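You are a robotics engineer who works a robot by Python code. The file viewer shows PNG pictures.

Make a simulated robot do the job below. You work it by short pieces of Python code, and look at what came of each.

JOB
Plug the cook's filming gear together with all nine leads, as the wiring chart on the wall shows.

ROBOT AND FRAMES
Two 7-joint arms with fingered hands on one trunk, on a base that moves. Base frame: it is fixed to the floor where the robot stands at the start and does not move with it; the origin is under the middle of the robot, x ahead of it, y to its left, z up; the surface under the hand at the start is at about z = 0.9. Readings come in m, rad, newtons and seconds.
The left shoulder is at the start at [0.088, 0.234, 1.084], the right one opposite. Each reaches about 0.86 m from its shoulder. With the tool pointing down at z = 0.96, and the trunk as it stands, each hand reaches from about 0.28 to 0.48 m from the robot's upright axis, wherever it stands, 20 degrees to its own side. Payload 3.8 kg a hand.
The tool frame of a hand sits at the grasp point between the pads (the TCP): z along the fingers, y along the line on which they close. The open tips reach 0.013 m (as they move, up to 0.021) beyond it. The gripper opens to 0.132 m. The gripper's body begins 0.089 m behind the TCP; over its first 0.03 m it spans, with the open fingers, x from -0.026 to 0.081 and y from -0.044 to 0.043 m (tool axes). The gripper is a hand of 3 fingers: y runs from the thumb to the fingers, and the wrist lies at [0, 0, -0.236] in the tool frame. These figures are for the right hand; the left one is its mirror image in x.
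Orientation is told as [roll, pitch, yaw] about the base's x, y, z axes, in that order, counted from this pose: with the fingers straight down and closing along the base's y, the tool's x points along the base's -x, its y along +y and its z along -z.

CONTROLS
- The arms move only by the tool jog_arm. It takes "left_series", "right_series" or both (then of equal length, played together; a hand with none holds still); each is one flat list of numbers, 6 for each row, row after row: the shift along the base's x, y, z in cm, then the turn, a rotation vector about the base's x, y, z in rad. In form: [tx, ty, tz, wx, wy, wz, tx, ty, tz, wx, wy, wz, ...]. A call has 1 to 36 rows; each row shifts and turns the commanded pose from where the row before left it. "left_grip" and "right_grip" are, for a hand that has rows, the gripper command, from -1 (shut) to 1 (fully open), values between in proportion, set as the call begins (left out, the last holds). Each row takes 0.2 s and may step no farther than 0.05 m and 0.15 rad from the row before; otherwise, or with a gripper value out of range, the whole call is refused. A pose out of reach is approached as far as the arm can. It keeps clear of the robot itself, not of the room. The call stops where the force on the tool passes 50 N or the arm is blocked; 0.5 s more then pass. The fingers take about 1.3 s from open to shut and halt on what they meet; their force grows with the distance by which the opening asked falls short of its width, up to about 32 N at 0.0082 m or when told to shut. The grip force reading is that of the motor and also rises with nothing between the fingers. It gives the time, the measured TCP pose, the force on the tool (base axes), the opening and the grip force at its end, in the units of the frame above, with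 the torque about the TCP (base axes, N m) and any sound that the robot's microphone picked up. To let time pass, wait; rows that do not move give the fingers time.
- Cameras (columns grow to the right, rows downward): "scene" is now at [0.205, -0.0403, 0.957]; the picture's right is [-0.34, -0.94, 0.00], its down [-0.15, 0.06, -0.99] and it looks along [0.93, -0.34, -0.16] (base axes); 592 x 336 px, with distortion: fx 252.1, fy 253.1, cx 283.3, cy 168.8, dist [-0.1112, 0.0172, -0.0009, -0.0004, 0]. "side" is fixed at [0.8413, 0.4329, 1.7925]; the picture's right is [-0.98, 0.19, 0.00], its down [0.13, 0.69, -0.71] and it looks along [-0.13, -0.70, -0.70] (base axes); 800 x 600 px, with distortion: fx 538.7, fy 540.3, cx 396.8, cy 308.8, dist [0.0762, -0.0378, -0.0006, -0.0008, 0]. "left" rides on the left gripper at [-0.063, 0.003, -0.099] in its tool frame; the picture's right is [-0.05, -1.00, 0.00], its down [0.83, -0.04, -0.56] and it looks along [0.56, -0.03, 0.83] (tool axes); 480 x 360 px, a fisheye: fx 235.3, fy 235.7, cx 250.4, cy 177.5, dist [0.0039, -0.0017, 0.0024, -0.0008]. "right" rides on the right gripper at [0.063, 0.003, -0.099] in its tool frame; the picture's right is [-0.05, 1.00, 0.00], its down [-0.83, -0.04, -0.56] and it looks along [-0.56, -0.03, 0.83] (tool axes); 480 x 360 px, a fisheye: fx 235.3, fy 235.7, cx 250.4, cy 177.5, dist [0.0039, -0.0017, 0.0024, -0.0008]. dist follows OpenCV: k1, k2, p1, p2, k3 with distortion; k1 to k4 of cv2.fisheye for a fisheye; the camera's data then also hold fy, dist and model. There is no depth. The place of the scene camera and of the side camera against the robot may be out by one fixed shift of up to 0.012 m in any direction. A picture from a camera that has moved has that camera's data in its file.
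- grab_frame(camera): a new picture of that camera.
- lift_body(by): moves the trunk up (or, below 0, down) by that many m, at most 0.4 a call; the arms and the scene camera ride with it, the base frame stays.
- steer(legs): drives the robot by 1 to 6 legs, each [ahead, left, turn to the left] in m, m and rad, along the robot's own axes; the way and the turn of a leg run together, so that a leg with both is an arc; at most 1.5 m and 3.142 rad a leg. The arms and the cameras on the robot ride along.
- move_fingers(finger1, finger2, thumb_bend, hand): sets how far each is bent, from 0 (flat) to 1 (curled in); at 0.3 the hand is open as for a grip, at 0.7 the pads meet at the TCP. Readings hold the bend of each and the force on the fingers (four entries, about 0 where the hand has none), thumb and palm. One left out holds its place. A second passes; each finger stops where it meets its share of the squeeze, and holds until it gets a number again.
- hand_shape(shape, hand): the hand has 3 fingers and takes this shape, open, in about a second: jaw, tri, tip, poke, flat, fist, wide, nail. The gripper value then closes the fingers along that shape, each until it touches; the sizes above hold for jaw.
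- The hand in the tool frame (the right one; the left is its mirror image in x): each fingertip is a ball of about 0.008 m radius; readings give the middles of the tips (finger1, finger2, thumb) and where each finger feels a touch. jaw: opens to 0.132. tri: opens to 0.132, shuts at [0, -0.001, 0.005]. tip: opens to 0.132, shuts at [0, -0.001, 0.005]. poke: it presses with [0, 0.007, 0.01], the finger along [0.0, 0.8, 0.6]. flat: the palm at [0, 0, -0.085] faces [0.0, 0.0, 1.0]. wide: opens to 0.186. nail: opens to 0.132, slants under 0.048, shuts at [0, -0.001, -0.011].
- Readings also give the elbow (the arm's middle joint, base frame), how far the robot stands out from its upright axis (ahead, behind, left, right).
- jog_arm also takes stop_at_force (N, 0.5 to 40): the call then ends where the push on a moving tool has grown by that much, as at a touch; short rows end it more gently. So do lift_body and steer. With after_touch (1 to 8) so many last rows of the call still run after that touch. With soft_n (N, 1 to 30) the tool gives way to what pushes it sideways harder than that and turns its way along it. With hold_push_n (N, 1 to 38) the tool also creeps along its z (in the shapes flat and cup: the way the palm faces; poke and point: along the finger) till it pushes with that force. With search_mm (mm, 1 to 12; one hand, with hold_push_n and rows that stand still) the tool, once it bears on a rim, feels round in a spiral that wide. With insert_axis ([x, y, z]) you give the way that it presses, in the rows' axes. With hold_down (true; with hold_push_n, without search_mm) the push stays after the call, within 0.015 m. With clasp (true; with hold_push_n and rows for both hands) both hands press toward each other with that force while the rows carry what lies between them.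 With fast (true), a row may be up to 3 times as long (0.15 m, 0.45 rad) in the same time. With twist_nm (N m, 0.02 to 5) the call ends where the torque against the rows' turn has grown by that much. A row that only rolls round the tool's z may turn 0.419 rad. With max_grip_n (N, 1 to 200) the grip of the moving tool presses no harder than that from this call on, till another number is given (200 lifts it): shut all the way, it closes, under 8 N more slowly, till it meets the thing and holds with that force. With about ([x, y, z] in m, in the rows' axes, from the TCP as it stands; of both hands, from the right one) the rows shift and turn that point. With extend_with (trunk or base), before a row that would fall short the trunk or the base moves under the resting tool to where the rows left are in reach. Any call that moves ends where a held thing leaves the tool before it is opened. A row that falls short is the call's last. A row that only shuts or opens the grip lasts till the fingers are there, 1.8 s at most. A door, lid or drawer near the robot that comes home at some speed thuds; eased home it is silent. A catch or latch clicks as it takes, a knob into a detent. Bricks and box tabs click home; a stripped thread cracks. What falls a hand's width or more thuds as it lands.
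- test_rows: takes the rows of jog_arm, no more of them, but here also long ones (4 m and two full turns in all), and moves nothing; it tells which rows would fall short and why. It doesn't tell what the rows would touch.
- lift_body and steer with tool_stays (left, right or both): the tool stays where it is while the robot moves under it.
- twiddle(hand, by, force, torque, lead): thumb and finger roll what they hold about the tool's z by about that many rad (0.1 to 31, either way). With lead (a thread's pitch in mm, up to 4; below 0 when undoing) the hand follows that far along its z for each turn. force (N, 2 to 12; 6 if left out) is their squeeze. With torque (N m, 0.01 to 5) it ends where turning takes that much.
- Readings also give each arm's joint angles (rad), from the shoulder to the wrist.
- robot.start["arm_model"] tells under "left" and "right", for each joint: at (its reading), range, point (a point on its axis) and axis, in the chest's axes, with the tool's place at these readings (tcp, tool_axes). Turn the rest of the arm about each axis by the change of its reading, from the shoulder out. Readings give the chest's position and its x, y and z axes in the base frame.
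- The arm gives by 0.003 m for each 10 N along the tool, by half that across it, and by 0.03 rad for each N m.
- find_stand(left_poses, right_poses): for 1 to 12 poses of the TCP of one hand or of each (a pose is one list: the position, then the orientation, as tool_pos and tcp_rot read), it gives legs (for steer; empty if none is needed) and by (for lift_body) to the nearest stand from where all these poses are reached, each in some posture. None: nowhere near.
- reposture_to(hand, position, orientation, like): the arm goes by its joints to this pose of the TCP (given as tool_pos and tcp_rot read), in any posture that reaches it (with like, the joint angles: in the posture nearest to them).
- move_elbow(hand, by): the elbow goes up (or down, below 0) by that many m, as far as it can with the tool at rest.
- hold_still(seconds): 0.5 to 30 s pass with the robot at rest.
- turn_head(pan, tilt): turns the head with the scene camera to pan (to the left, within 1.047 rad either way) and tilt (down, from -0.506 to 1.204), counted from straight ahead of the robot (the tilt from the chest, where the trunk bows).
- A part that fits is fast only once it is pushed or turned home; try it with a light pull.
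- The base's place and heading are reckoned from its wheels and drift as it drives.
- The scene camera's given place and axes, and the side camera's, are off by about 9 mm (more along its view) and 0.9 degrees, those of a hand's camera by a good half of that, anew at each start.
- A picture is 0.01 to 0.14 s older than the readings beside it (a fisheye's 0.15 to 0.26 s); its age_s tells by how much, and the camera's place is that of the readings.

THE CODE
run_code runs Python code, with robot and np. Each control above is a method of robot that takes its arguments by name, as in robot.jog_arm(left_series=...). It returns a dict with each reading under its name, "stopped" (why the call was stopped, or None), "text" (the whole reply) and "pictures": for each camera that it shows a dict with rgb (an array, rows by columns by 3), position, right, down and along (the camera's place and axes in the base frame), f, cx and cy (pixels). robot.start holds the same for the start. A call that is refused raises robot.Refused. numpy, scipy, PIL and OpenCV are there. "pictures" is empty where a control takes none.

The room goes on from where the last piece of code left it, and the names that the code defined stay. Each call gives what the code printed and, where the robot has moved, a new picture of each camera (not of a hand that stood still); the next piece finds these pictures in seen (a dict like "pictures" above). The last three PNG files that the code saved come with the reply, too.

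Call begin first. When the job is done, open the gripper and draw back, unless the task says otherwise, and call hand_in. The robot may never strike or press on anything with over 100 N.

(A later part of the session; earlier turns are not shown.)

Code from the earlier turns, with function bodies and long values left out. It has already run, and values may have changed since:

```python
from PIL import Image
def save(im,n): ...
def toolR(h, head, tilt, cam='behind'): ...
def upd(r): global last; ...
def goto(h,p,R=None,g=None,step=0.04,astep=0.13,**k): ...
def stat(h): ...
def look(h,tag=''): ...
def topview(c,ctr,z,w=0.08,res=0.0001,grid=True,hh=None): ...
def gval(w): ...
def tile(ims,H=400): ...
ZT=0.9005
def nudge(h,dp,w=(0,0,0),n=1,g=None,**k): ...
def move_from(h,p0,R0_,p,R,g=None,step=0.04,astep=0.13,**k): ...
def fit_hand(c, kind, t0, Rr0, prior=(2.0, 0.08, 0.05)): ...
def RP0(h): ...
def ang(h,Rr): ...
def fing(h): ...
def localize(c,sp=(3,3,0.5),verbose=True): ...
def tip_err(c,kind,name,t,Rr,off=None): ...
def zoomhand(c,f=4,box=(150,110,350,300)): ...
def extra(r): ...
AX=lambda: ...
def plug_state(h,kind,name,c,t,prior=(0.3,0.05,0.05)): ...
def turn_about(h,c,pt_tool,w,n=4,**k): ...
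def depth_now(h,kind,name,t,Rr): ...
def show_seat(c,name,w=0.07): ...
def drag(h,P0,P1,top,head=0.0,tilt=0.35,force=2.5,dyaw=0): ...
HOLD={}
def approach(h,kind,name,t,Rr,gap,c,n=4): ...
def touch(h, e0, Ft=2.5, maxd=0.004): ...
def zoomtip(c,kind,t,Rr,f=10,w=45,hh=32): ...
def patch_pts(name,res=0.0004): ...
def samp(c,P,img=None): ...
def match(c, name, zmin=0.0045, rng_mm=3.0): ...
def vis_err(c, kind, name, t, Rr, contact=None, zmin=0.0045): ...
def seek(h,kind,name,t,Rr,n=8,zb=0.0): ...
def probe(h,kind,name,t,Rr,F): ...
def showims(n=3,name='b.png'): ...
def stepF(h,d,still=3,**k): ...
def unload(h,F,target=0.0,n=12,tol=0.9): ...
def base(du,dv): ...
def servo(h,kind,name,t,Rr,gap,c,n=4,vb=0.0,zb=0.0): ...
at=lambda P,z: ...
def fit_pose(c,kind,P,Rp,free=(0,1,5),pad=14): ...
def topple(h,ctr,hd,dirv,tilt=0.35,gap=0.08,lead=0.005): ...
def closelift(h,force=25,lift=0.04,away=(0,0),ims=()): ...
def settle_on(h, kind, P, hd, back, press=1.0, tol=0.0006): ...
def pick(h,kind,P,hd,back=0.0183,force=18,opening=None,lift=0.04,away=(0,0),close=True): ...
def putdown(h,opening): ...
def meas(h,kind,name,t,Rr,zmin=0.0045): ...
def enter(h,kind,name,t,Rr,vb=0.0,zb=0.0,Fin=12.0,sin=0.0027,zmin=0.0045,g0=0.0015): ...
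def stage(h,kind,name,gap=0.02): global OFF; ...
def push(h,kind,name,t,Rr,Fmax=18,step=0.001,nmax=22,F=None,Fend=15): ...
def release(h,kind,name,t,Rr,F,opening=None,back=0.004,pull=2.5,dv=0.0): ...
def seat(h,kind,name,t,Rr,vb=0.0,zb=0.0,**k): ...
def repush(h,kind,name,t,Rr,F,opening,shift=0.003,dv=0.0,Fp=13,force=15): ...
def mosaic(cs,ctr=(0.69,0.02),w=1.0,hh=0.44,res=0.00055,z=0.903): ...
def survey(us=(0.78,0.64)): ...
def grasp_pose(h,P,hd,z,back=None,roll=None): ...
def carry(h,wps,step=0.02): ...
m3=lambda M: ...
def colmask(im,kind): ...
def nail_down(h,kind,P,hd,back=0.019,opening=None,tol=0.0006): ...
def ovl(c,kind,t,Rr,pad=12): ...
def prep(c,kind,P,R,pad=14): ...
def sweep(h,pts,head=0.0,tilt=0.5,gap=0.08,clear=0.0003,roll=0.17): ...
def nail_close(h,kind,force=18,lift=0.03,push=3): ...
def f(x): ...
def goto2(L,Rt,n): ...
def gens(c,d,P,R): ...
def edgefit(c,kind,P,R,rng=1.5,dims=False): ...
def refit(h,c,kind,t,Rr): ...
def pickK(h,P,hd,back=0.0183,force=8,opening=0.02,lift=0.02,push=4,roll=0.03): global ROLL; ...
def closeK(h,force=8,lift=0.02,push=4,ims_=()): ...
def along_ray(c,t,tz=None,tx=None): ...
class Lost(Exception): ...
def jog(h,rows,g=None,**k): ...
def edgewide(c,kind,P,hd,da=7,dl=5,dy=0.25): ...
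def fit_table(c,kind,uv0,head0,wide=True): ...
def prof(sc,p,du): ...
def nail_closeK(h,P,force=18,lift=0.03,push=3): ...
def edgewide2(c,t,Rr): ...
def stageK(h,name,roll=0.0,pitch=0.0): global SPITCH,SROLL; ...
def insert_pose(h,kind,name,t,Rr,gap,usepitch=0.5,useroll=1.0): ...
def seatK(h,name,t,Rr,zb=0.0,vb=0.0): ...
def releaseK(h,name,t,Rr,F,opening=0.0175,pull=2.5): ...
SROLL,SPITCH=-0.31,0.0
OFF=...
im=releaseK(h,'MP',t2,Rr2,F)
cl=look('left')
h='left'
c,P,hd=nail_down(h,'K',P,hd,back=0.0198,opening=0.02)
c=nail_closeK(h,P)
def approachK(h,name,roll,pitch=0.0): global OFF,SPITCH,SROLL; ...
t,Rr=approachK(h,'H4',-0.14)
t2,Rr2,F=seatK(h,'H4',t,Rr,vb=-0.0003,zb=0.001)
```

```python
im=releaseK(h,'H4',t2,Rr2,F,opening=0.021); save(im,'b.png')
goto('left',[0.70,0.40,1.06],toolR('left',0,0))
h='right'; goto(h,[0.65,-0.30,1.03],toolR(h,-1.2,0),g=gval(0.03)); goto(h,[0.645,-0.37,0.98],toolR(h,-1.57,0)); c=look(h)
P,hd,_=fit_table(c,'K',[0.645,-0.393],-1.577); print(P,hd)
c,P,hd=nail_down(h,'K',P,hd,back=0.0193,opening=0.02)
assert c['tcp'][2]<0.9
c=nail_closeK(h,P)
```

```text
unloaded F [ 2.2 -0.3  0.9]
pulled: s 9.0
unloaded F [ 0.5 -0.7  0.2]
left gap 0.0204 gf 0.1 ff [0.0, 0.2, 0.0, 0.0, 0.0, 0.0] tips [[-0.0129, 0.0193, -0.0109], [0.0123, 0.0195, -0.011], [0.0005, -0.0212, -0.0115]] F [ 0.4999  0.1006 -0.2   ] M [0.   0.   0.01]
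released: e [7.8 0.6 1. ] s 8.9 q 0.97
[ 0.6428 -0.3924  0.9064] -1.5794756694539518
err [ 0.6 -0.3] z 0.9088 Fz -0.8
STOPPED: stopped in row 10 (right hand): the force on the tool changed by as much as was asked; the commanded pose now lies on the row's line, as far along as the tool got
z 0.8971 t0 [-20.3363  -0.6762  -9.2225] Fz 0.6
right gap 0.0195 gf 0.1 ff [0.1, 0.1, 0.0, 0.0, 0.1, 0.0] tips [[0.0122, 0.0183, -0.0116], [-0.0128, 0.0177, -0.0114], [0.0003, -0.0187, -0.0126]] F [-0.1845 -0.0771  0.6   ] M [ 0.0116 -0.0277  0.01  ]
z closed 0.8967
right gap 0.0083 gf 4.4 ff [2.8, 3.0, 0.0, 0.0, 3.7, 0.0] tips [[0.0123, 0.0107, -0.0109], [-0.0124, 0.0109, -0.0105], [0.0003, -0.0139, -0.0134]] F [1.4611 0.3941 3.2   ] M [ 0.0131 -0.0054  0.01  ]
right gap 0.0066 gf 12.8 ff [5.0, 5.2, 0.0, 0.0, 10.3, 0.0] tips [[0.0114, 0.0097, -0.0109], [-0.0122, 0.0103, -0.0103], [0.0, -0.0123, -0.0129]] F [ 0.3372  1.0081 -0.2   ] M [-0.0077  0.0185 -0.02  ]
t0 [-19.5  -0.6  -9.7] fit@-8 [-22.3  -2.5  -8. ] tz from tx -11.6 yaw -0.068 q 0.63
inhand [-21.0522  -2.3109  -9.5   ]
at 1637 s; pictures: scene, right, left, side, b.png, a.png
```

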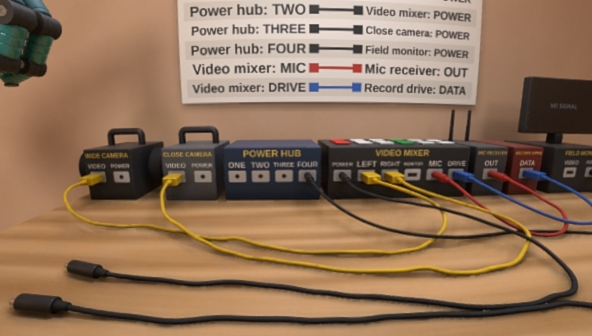

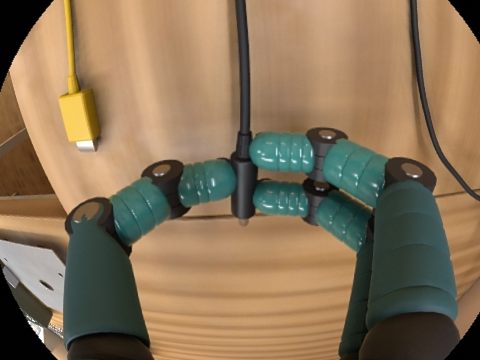

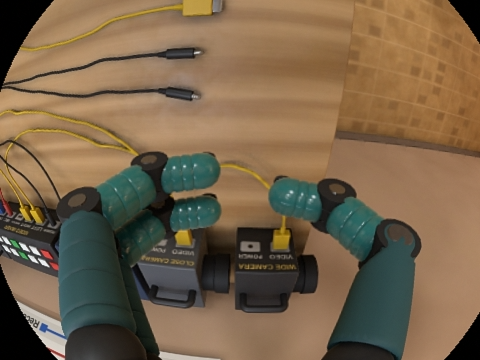

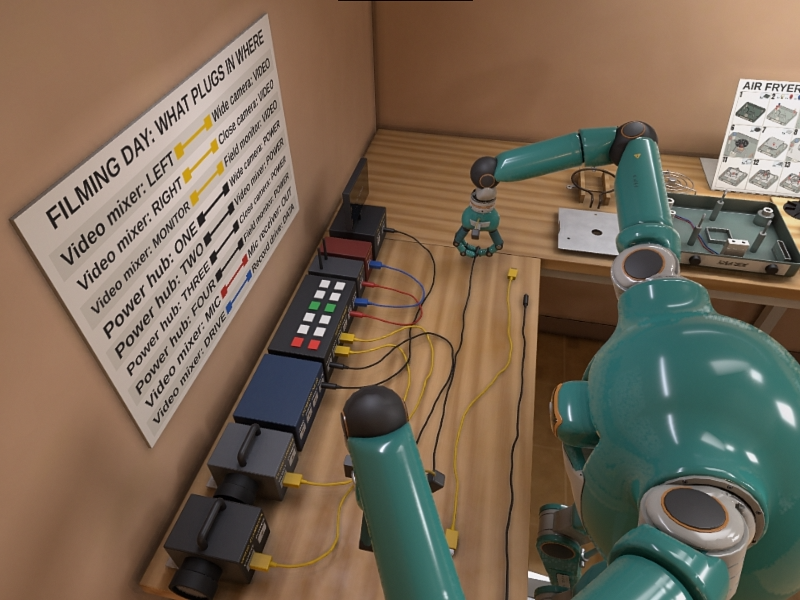

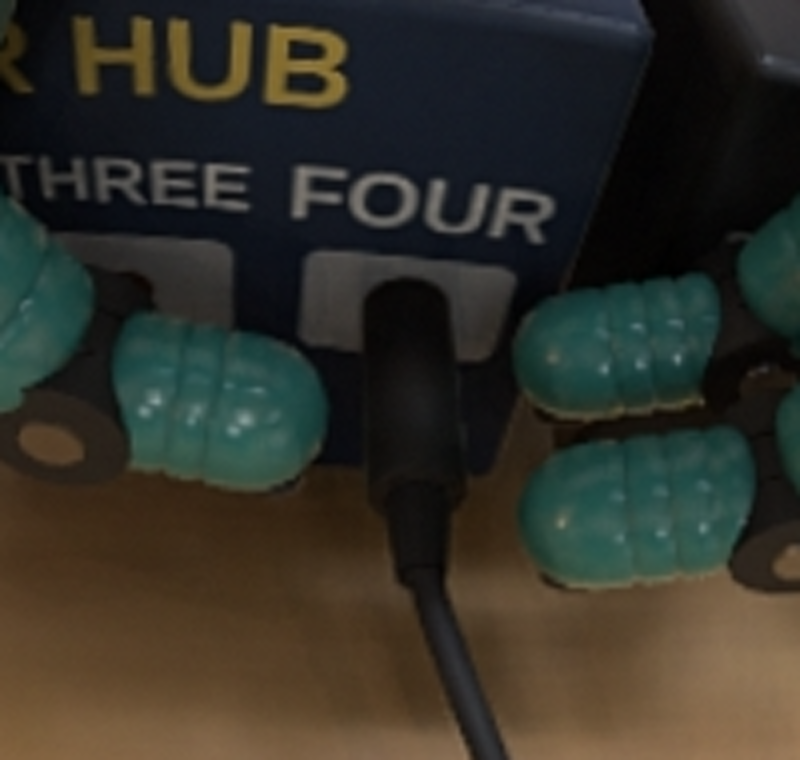

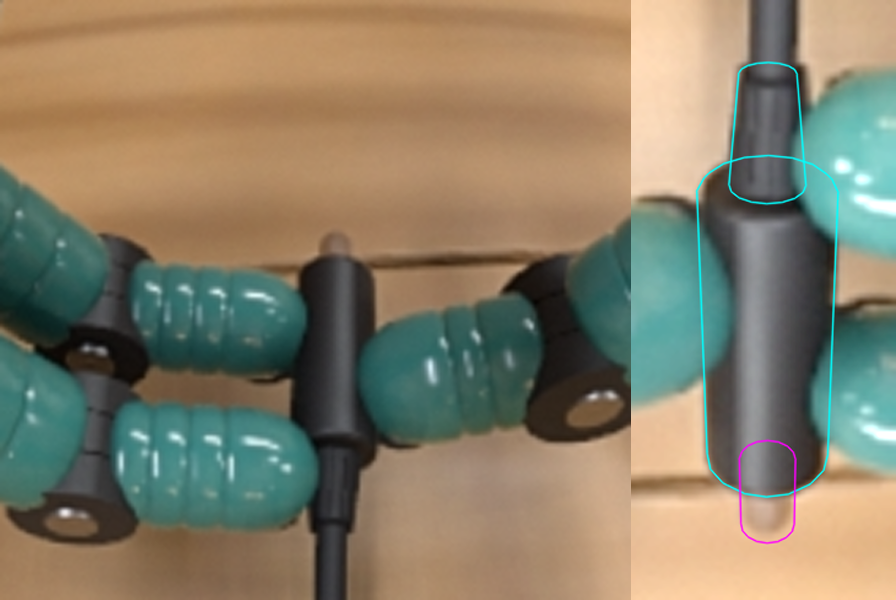

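```python
H=HOLD[h]; H['t']=along_ray(c,H['t'],tz=-0.009)
carry(h,[(0.70,-0.35,0.98,-1.0),(0.78,-0.31,1.0,-0.3),(0.815,-0.22,1.0,0.2),(0.815,-0.08,1.0,0.3)]); fing(h)
base(0,0.10); carry(h,[(0.82,0.155,1.0,0.3)]); fing(h)
t,Rr=approachK(h,'H3',-0.23)
```

```text
right p [ 0.8165 -0.0791  1.0002] z-axis [-0.0002  0.0041 -1.    ] x-axis [-0.9568 -0.2907 -0.001 ] F [-0.2382 -0.208  -0.2   ] gap 0.0064 q [1.801, 1.14, -1.255, 1.522, 1.731, -1.641, -1.073]
right gap 0.0064 gf 12.2 ff [5.0, 4.7, 0.0, 0.0, 9.8, 0.1] tips [[0.0125, 0.0095, -0.0128], [-0.0122, 0.0103, -0.0103], [0.0002, -0.0125, -0.0128]] F [-0.2382 -0.208  -0.2   ] M [0.0122 0.0485 0.05  ]
base None [0.2742 0.2565 0.    ] -0.402
right p [0.8231 0.154  0.9986] z-axis [-0.0018  0.0026 -1.    ] x-axis [-0.955  -0.2965  0.001 ] F [ 0.3237 -0.515   0.    ] gap 0.0064 q [1.888, 0.824, -1.272, 1.395, 1.712, -1.646, -0.881]
right gap 0.0064 gf 12.5 ff [5.1, 4.8, 0.0, 0.0, 9.8, 0.0] tips [[0.0125, 0.0095, -0.0128], [-0.0122, 0.0103, -0.0103], [0.0002, -0.0125, -0.0128]] F [ 0.3237 -0.515   0.    ] M [-0.02 -0.03 -0.01]
seen ['H2'] off [-2.2454 -0.1489 -0.0128] rot [-0.0083  0.0101 -0.031 ] res 0.0011266381144707793
before [-21.   -1.9  -9. ] yaw -0.059 q 0.41
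seen ['H3', 'H2'] off [-2.0799 -0.0428 -0.6497] rot [ 0.0665  0.168  -0.1472] res 0.05614911099465303
inhand [-20.7187  -2.1276  -9.    ] [ 0.      0.     -0.0713]
servo err [-21.32   2.08   0.11] q 0.96
servo err [-6.72 -0.23 -0.64] q 0.95
e [-6.8 -0.3 -0.7] s -7.7 q 0.95 qk 0.29 [ 0.1  0.  -0. ]
right gap 0.0064 gf 12.9 ff [5.2, 4.6, 0.0, 0.0, 9.6, 0.0] tips [[0.0125, 0.0095, -0.0128], [-0.0122, 0.0103, -0.0103], [0.0003, -0.0124, -0.0125]] F [0.1996 0.3002 0.1   ] M [ 0.0131 -0.0054  0.    ]
at 1653 s; pictures: scene, right, left, side, a.png
```

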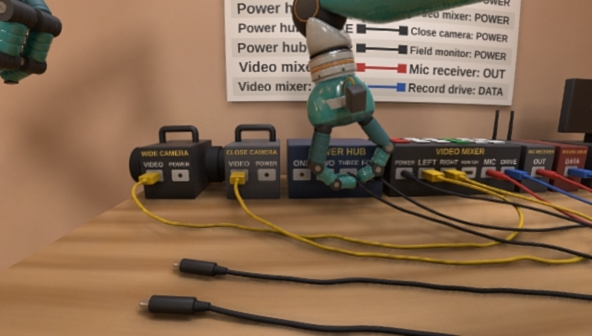

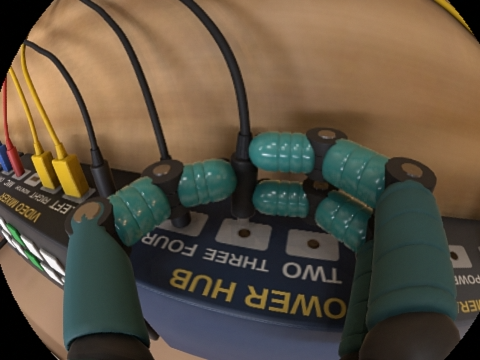

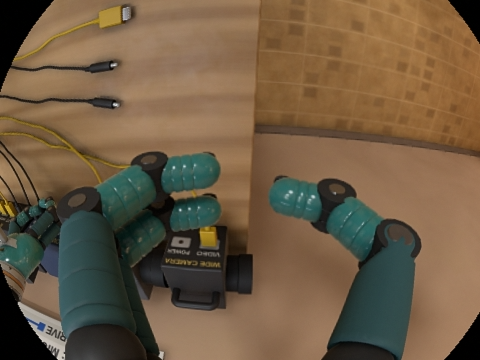

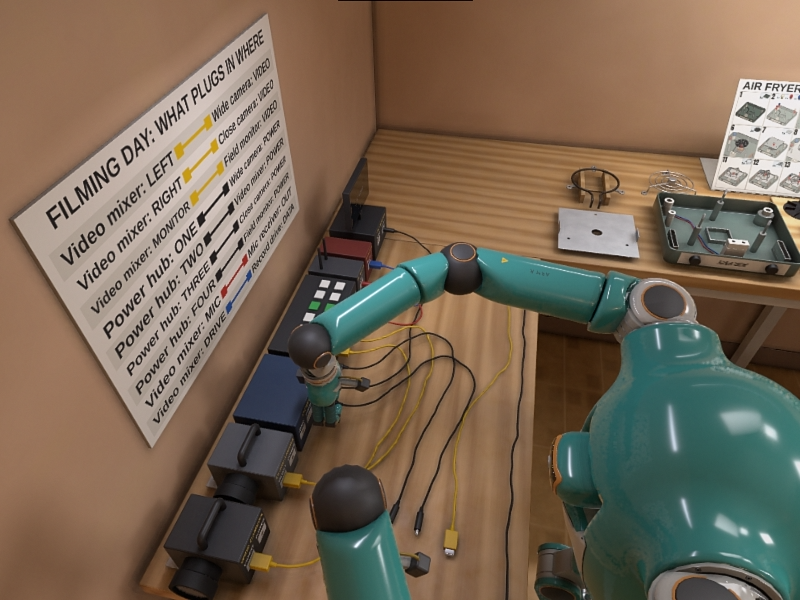

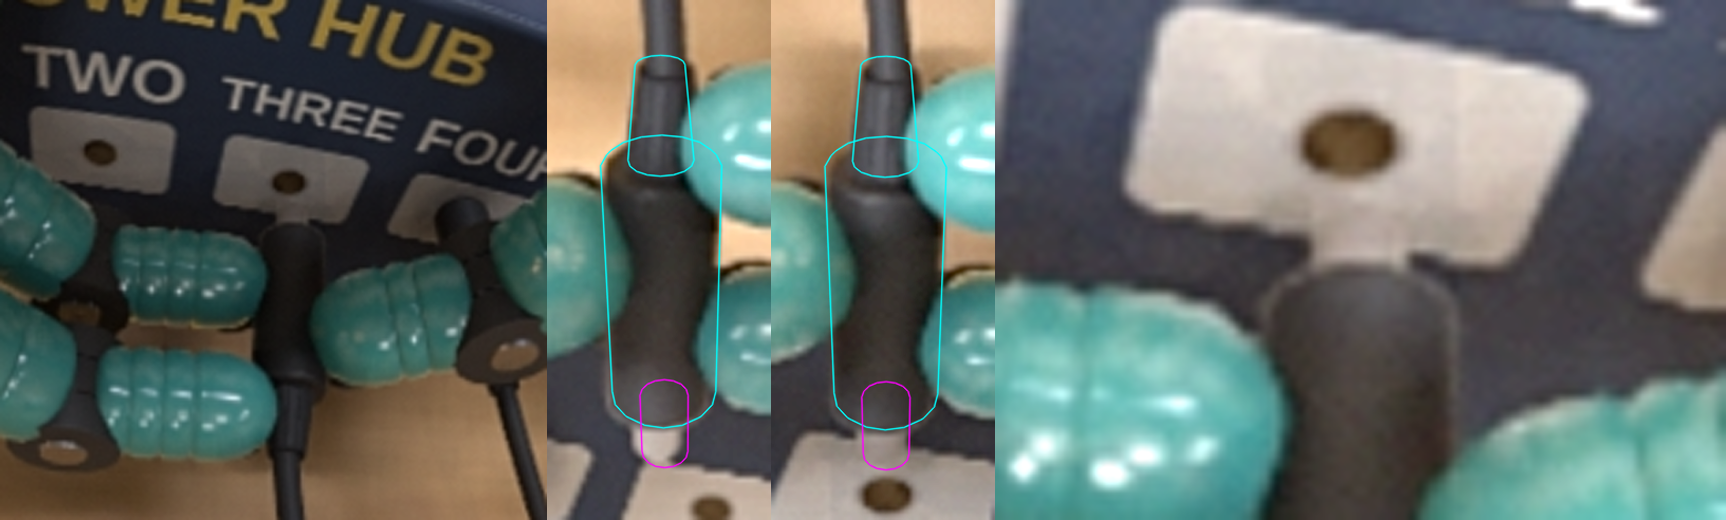

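```python
t2,Rr2,F=seatK(h,'H3',t,Rr,vb=0.0003)
```

```text
free F [-0.2 -0.3 -0.2] e [-6.8 -0.4 -0.7] s -7.7 q 0.95 slip [0.1 0. ] yaw -0.07
free F [0.1 0.1 0. ] e [-0.9 -0.3 -0.6] s -1.6 q 0.93 slip [-0.7  0.2] yaw -0.06
free F [-0.1 -0.1 -0.4] e [-0.6 -0.9 -0.7] s -1.5 q 0.93 slip [-0.4 -0.8] yaw -0.10
free F [-0.   0.3  0.3] e [-2.8 -0.7  0.2] s -2.6 q 0.94 slip [-0.4 -0.9] yaw -0.10
free F [ 0.4 -0.2 -0.1] e [-0.9  0.8  0.4] s -0.4 q 0.92 slip [-0.6 -0.4] yaw -0.08
free F [0.3 0.1 0. ] e [-1.6  0.3 -0. ] s -1.6 q 0.94 slip [-0.5 -0.9] yaw -0.10
free F [-0.6  0.1  0.1] e [ 0.3  0.5 -0.4] s -0.2 q 0.92 slip [-0.5 -0.5] yaw -0.09
cont F [-1.9 -0.2  0.1] e [0.5 0.6 0.1] s 0.6 q 0.91 slip [-0.6 -0.6] yaw -0.09
cont F [-2.8 -0.1  0.3] e [0.9 0.5 0.4] s 1.4 q 0.91 slip [-0.3 -0.5] yaw -0.10
cont F [-3.9 -0.1 -0.3] e [1.6 0.4 0.5] s 2.2 q 0.90 slip [-0.  -0.6] yaw -0.10
cont F [-5.4 -0.2  0.3] e [ 2.8  0.3 -0.4] s 2.3 q 0.91 slip [-0.2 -0.7] yaw -0.11
cont F [-6.2 -0.2  0.5] e [3.  0.3 0.6] s 3.7 q 0.90 slip [ 0.1 -0.8] yaw -0.12
entered True
right gap 0.0055 gf 17.9 ff [9.0, 6.7, 0.0, 0.0, 14.7, 0.1] tips [[0.0122, 0.0096, -0.0108], [-0.0124, 0.0092, -0.0122], [-0.0003, -0.0125, -0.0125]] F [-5.678   0.8778  0.8   ] M [-0.0153 -0.0931 -0.01  ]
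tip [3.7 1.2 1.5] F [-7.7  0.2  0.7] M [-0.02 -0.06  0.04] ff [11.0, 8.3] 16.5
tip [3.8 1.1 1.9] F [-7.9  0.7  0.6] M [ 0.   -0.06  0.01] ff [11.1, 8.1] 16.3
tip [ 4.3  0.5 -0.4] F [-8.8  0.6  1.2] M [-0.02 -0.09  0.02] ff [11.8, 8.0] 16.7
tip [ 4.6  0.6 -0.5] F [-10.4   0.5   1.5] M [-0.   -0.1   0.04] ff [12.1, 8.1] 17.0
tip [4.5 1.3 2.3] F [-11.8   1.2   0.8] M [-0.02 -0.12  0.06] ff [12.1, 8.7] 16.6
tip [7.9 0.3 1.7] F [-9.5 -0.2  0.4] M [ 0.02 -0.11  0.04] ff [11.7, 7.6] 17.1
tip [7.4 0.7 0.6] F [-10.   -0.8   1.6] M [ 0.01 -0.13  0.  ] ff [12.1, 7.5] 18.4
    ['heard: snap']
tip [8.1 0.5 0.8] F [-9.5  0.5  0. ] M [ 0.   -0.09  0.02] ff [11.6, 8.0] 17.6
tip [9.5 1.4 1.4] F [-9.6 -0.2  0.5] M [ 0.02 -0.12  0.03] ff [12.0, 8.3] 17.6
tip [9.7 1.6 1. ] F [-13.3  -0.9   1.2] M [ 0.05 -0.15  0.01] ff [12.7, 8.1] 19.1
after: e [8.1 0.2 1.1] s 9.2 q 0.92 qk 0.46 [ 0.9 -0.7  0. ] ['heard: snap']
right gap 0.0049 gf 20.0 ff [12.7, 8.1, 0.0, 0.0, 19.1, 0.1] tips [[0.0122, 0.0096, -0.0108], [-0.0126, 0.0086, -0.0118], [0.0002, -0.0116, -0.0118]] F [-13.6526  -1.0473   0.8   ] M [ 0.0225 -0.1315  0.01  ]
at 1677 s; pictures: scene, right, side, b.png, a.png
```

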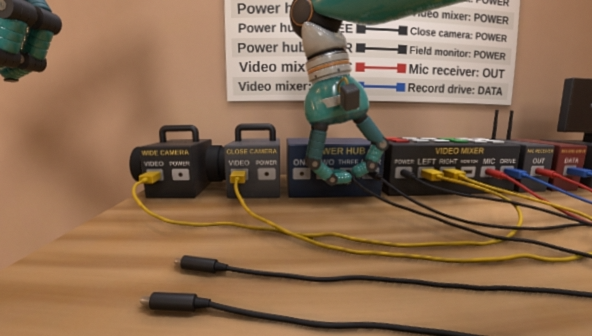

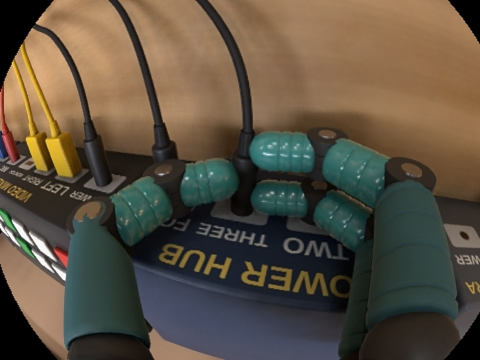

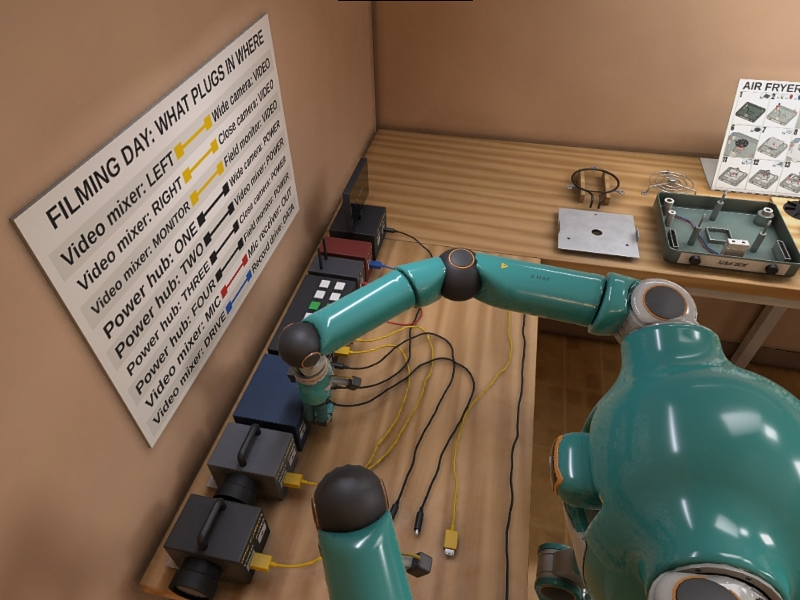

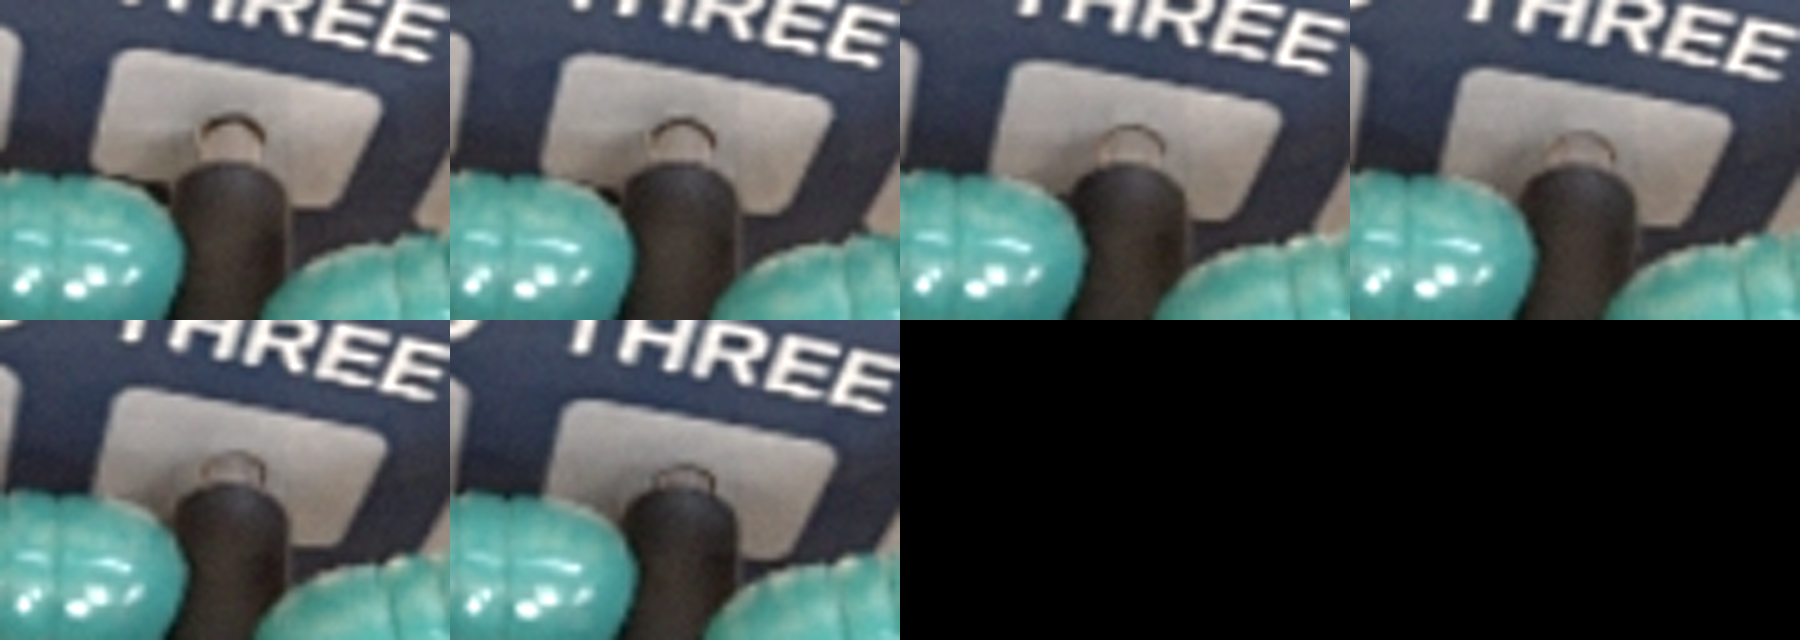

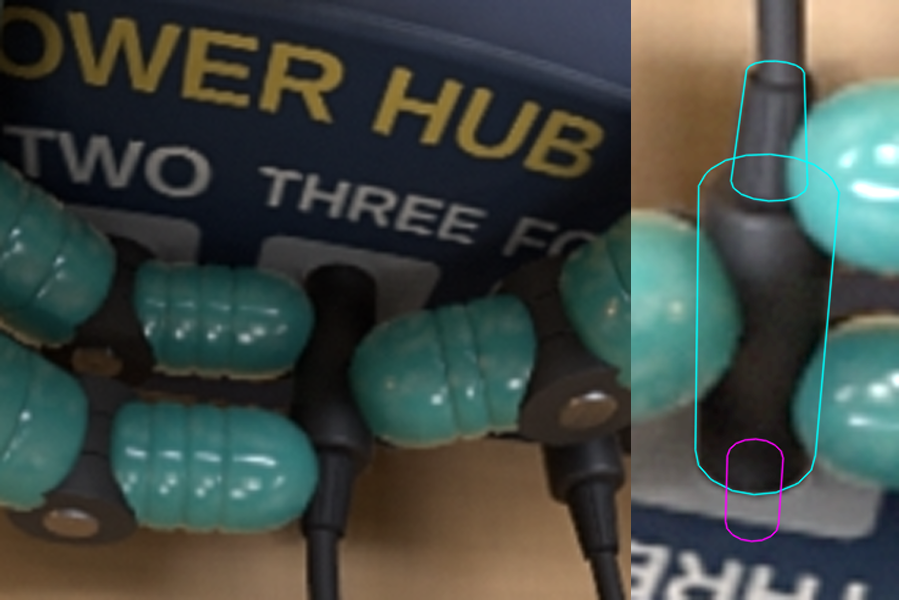

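```python
im=releaseK(h,'H3',t2,Rr2,F,opening=0.02); save(im,'b.png')
for hh in ('left','right'): pass
goto('right',[0.76,0.05,1.07],toolR('right',0,0),g=1.0); cs=[look('right')]
for p_ in ([0.62,0.05,1.07],[0.62,-0.15,1.07],[0.76,-0.15,1.07]):
    goto('right',p_); cs.append(look('right'))
for p_ in ([0.76,0.33,1.07],[0.62,0.30,1.07]):
    goto('left',p_,toolR('left',0,0),g=1.0); cs.append(look('left'))
save(mosaic(cs,ctr=(0.69,0.02),w=1.0,hh=0.46,res=0.00055),'a.png')
```

```text
unloaded F [ 2.7 -0.  -0.4]
pulled: s 9.7
unloaded F [-0.   0.2  0.9]
right gap 0.0198 gf 0.1 ff [0.0, 0.0, 0.0, 0.0, 0.0, 0.1] tips [[0.0118, 0.0179, -0.0119], [-0.0119, 0.0182, -0.0111], [0.0011, -0.0206, -0.0127]] F [-0.2314  0.5536  0.4   ] M [-0.0039  0.0092  0.02  ]
released: e [7.4 0.1 1.8] s 9.3 q 0.94
at 1699 s; pictures: scene, right, left, side, b.png, a.png
```

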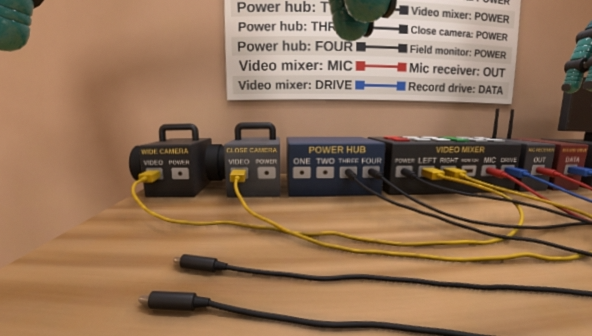

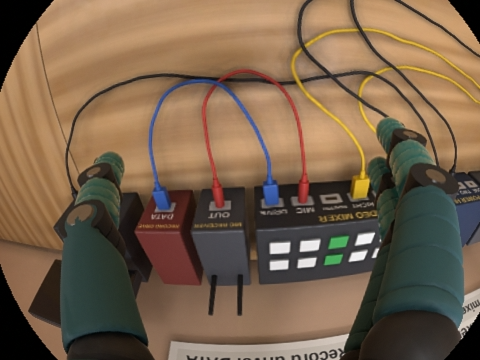

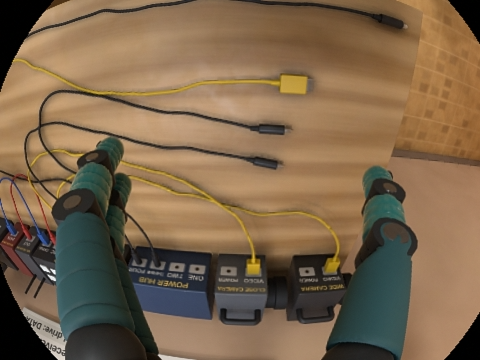

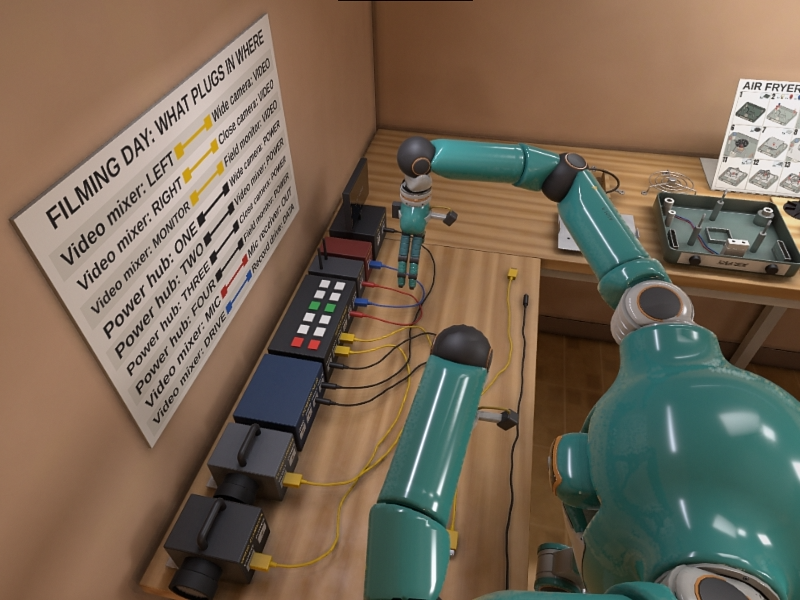

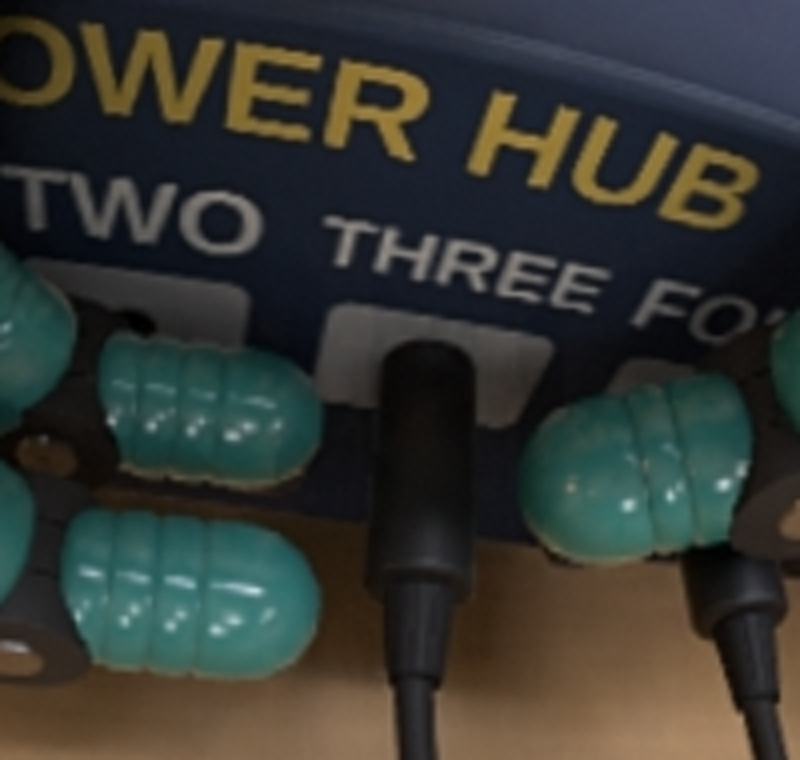

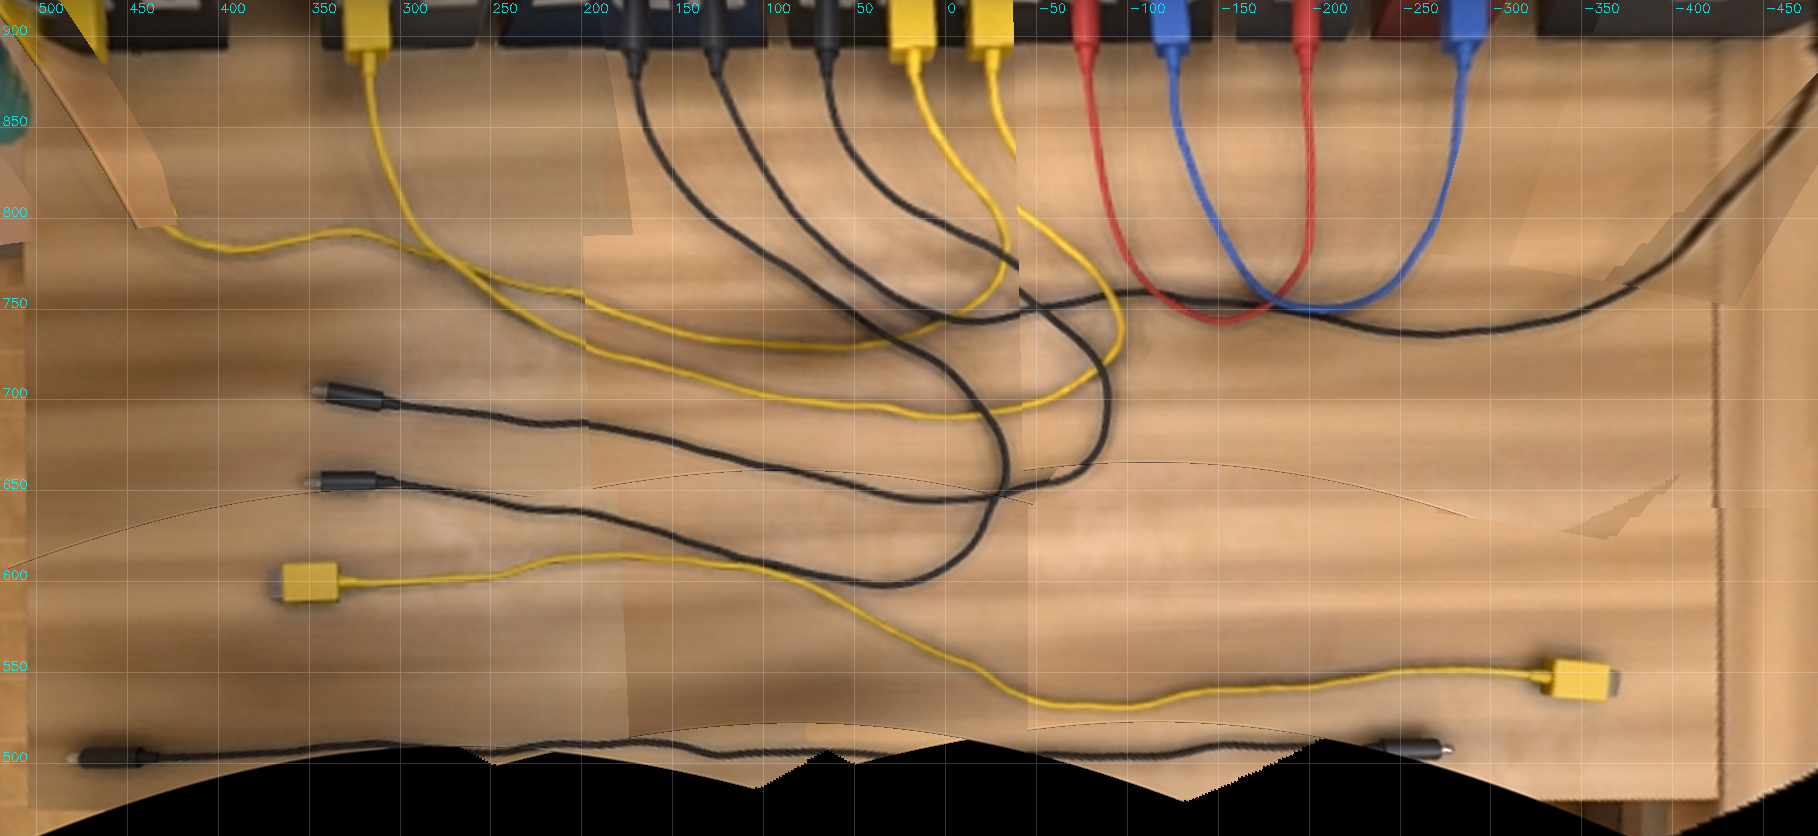

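```python
goto('right',[0.68,-0.05,1.07]); goto('left',[0.68,0.52,1.06])
base(0,-0.32)
h='left'; upd(robot.hand_shape(shape='jaw',hand=h)); ROLL=0.015
goto(h,[0.63,0.28,1.03],toolR(h,0.8,0)); goto(h,[0.60,0.33,0.99],toolR(h,1.57,0),g=gval(0.04)); c=look(h); stat(h)
P,hd,_=fit_table(c,'Y',[0.599,0.362],1.57); print(P,hd)
print(pick(h,'Y',P,hd,back=0.0183,force=17,opening=0.029,lift=0.03)); ROLL=0
```

```text
base None [ 0.2772 -0.0615  0.    ] -0.391
left p [0.5987 0.3298 0.9903] z-axis [ 0.002 -0.005 -1.   ] x-axis [ 0.0002  1.     -0.005 ] F [ 0.0235 -0.3154  0.    ] gap 0.035 q [1.471, 2.004, -1.112, 2.264, 1.894, -1.422, 0.635]
[0.5985 0.3651 0.906 ] 1.5922987397831894
err [0.  1.1] z 0.9181 Fz -0.0
err [-1.9 -0.5] z 0.9147 Fz -0.2
err [ 1.4 -0.5] z 0.9132 Fz 1.9
err [-0.1  0.3] z 0.9146 Fz 2.4
t0 [18.607  -0.1391  8.5807]
left gap 0.0189 gf 17.0 ff [5.3, 4.6, 0.1, 0.1, 11.3, 0.0] tips [[-0.0112, 0.0148, 0.0049], [0.0123, 0.0154, 0.0047], [0.0006, -0.0184, 0.0024]] F [-1.2531 -0.6323  1.2   ] M [-0.0315 -0.0023  0.    ]
left gap 0.0189 gf 16.9 ff [7.3, 7.1, 0.0, 0.0, 14.4, 0.0] tips [[-0.0112, 0.0148, 0.0049], [0.0123, 0.0154, 0.0047], [0.0005, -0.0176, 0.0035]] F [-0.4545  0.5687  0.    ] M [0.   0.   0.01]
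inhand [19.6776 -0.7828  8.1855] [ 0.0089 -0.018   0.0193]
True
at 1723 s; pictures: scene, right, left, side, a.png
```

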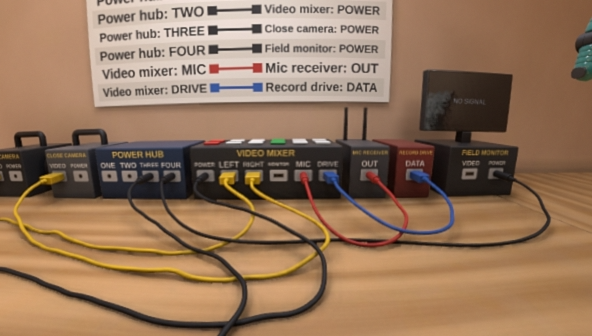

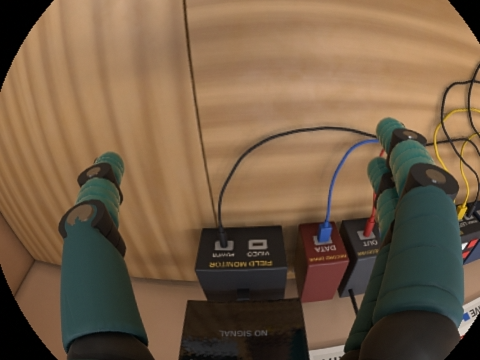

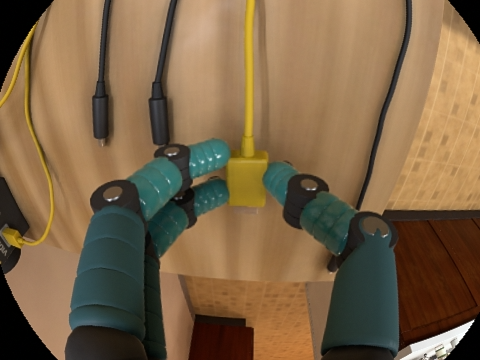

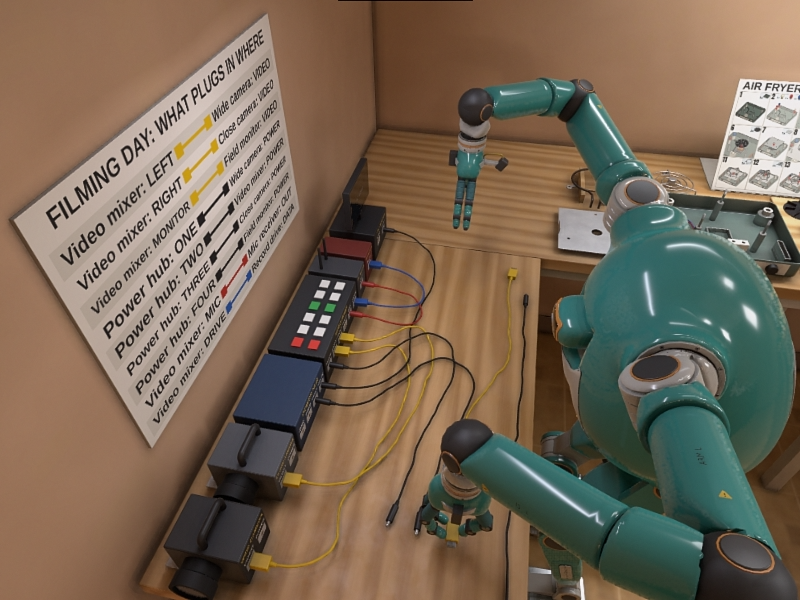

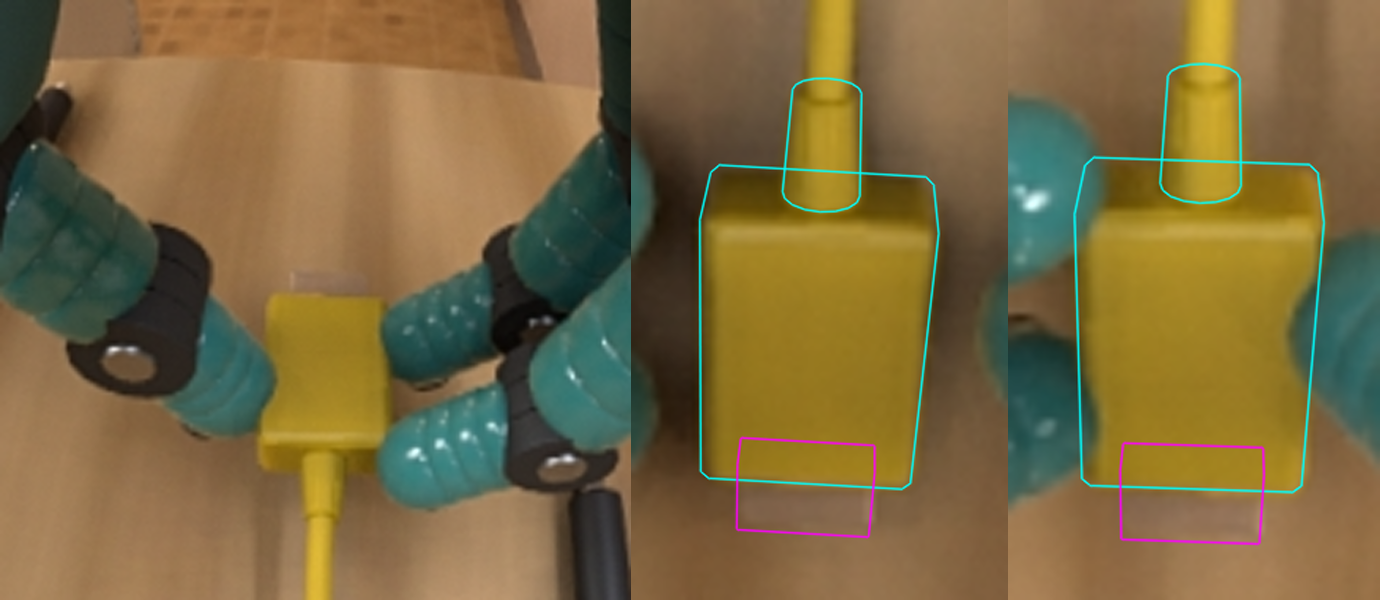

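```python
putdown(h,0.029); nudge(h,[0,0,0.002]); c=look(h)
P,hd,_=fit_table(c,'Y',P,hd); ROLL=0.015
c,t0,im1=settle_on(h,'Y',P,hd,0.0178,press=0.8); ROLL=0
closelift(h,17,0.03,(0,0),[im1])
```

```text
STOPPED: stopped in row 6 (left hand): the force on the tool changed by as much as was asked; the commanded pose now lies on the row's line, as far along as the tool got
err [0.2 1.6] z 0.9162 Fz 0.1
err [0.2 1. ] z 0.9151 Fz 0.3
err [ 0.3 -1.4] z 0.9135 Fz 2.0
err [ 0.4 -0.9] z 0.9142 Fz 1.5
err [0.7 0.7] z 0.9147 Fz 0.1
err [-0.5 -0.1] z 0.9149 Fz 2.6
t0 [17.6228 -0.7602  9.0088]
left gap 0.0171 gf 17.2 ff [6.5, 5.8, 0.1, 0.0, 14.3, 0.0] tips [[-0.0125, 0.0152, 0.0055], [0.0121, 0.0154, 0.0055], [-0.0004, -0.0187, 0.0035]] F [-0.931   0.1527  1.8   ] M [-0.0139  0.0592  0.    ]
left gap 0.017 gf 16.8 ff [8.0, 7.0, 0.0, 0.0, 14.9, 0.0] tips [[-0.0125, 0.0152, 0.0055], [0.0121, 0.0154, 0.0055], [-0.0004, -0.0187, 0.0035]] F [ 0.4764  0.416  -0.8   ] M [-0.0154  0.0369  0.    ]
inhand [17.8163 -0.3164  8.8418] [-0.002  -0.0078 -0.0183]
at 1739 s; pictures: scene, side, a.png
```

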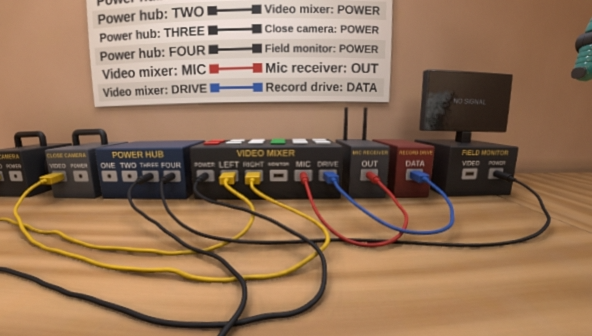

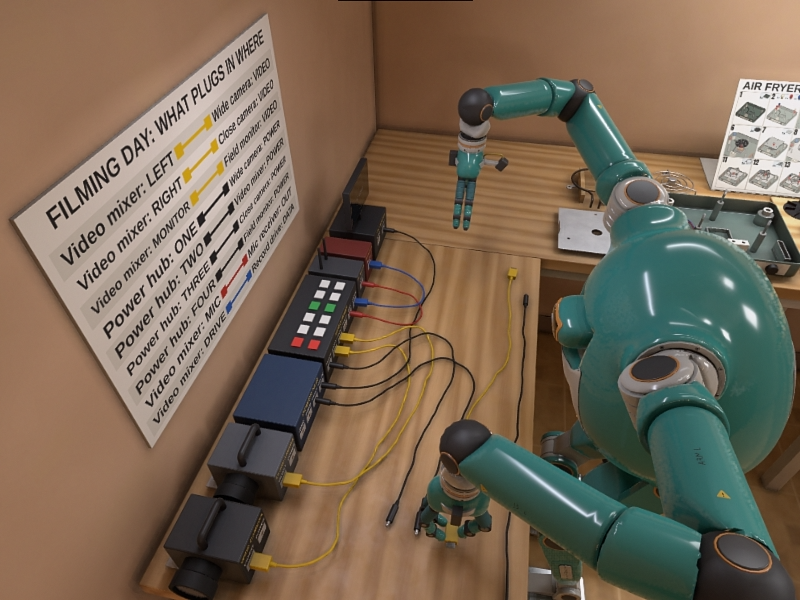

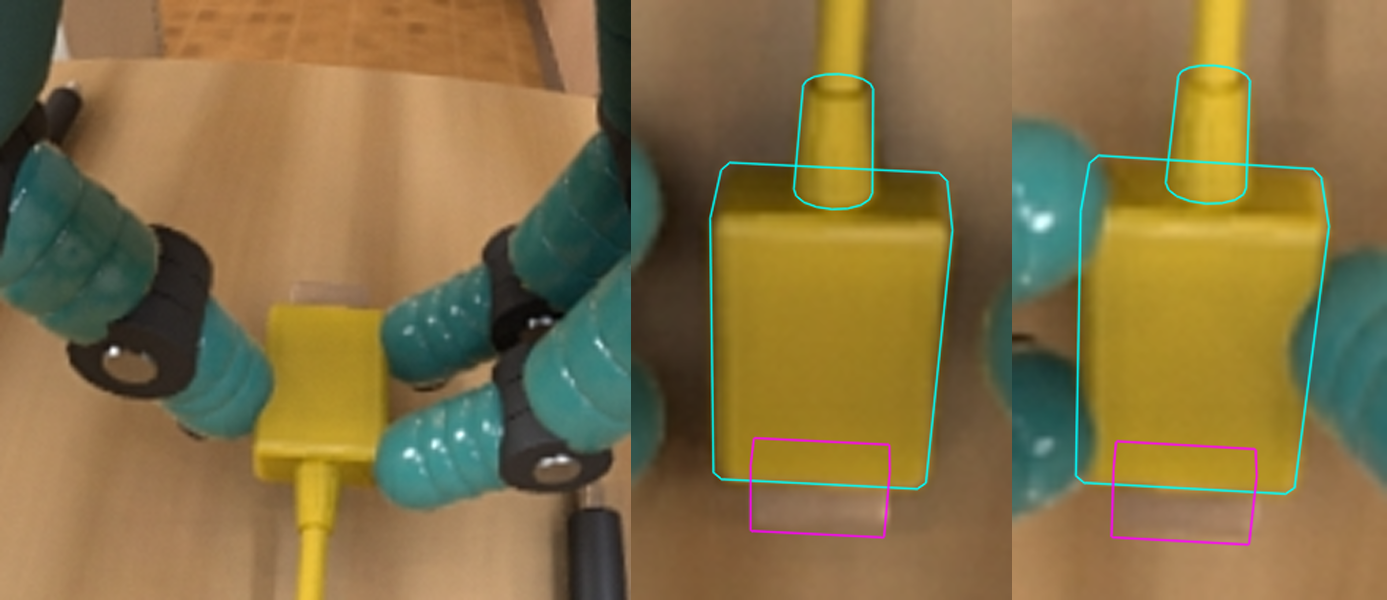

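```python
H=HOLD[h]
carry(h,[(0.66,0.33,0.99,1.0),(0.75,0.28,1.01,0.3),(0.80,0.17,1.01,-0.3),(0.815,-0.03,1.01,-0.3),(0.83,-0.049,0.985,0.0)]); fing(h)
c=look(h); off=localize(c)
if off is not None: OFF=np.r_[off[:2],0]
t,Rr,im2=fit_hand(c,'Y',H['t'],H['Rr'],prior=(0.2,0.03,0.05)); print(t*1000,ang(h,Rr)); H['t']=t; H['Rr']=Rr
p,R=insert_pose(h,'Y','MM',t,Rr,0.016); goto(h,p+[0,0,0.02],R,step=0.02); c=look(h)
save(tile([zoomhand(c),im2],600),'a.png'); print(OFF)
```

```text
left p [ 0.8289 -0.0493  0.9855] z-axis [-0.003 -0.006 -1.   ] x-axis [ 1.      0.0054 -0.003 ] F [-0.1074 -0.2617 -0.4   ] gap 0.017 q [1.866, 0.517, -1.148, 1.161, 1.566, -1.714, -0.531]
left gap 0.017 gf 16.7 ff [7.9, 7.1, 0.0, 0.0, 15.0, 0.0] tips [[-0.0125, 0.0152, 0.0055], [0.0121, 0.0154, 0.0055], [-0.0004, -0.0187, 0.0035]] F [-0.1074 -0.2617 -0.4   ] M [-0.0062  0.0408 -0.01  ]
seen ['MM'] off [ 0.5411 -1.2514  0.0503] rot [-0.0173 -0.0573 -0.0664] res 0.005346614269228667
[17.9363 -0.8273  8.9705] [ 0.0069 -0.0037 -0.0052]
[ 0.0005 -0.0013  0.    ]
at 1749 s; pictures: scene, left, side, a.png
```

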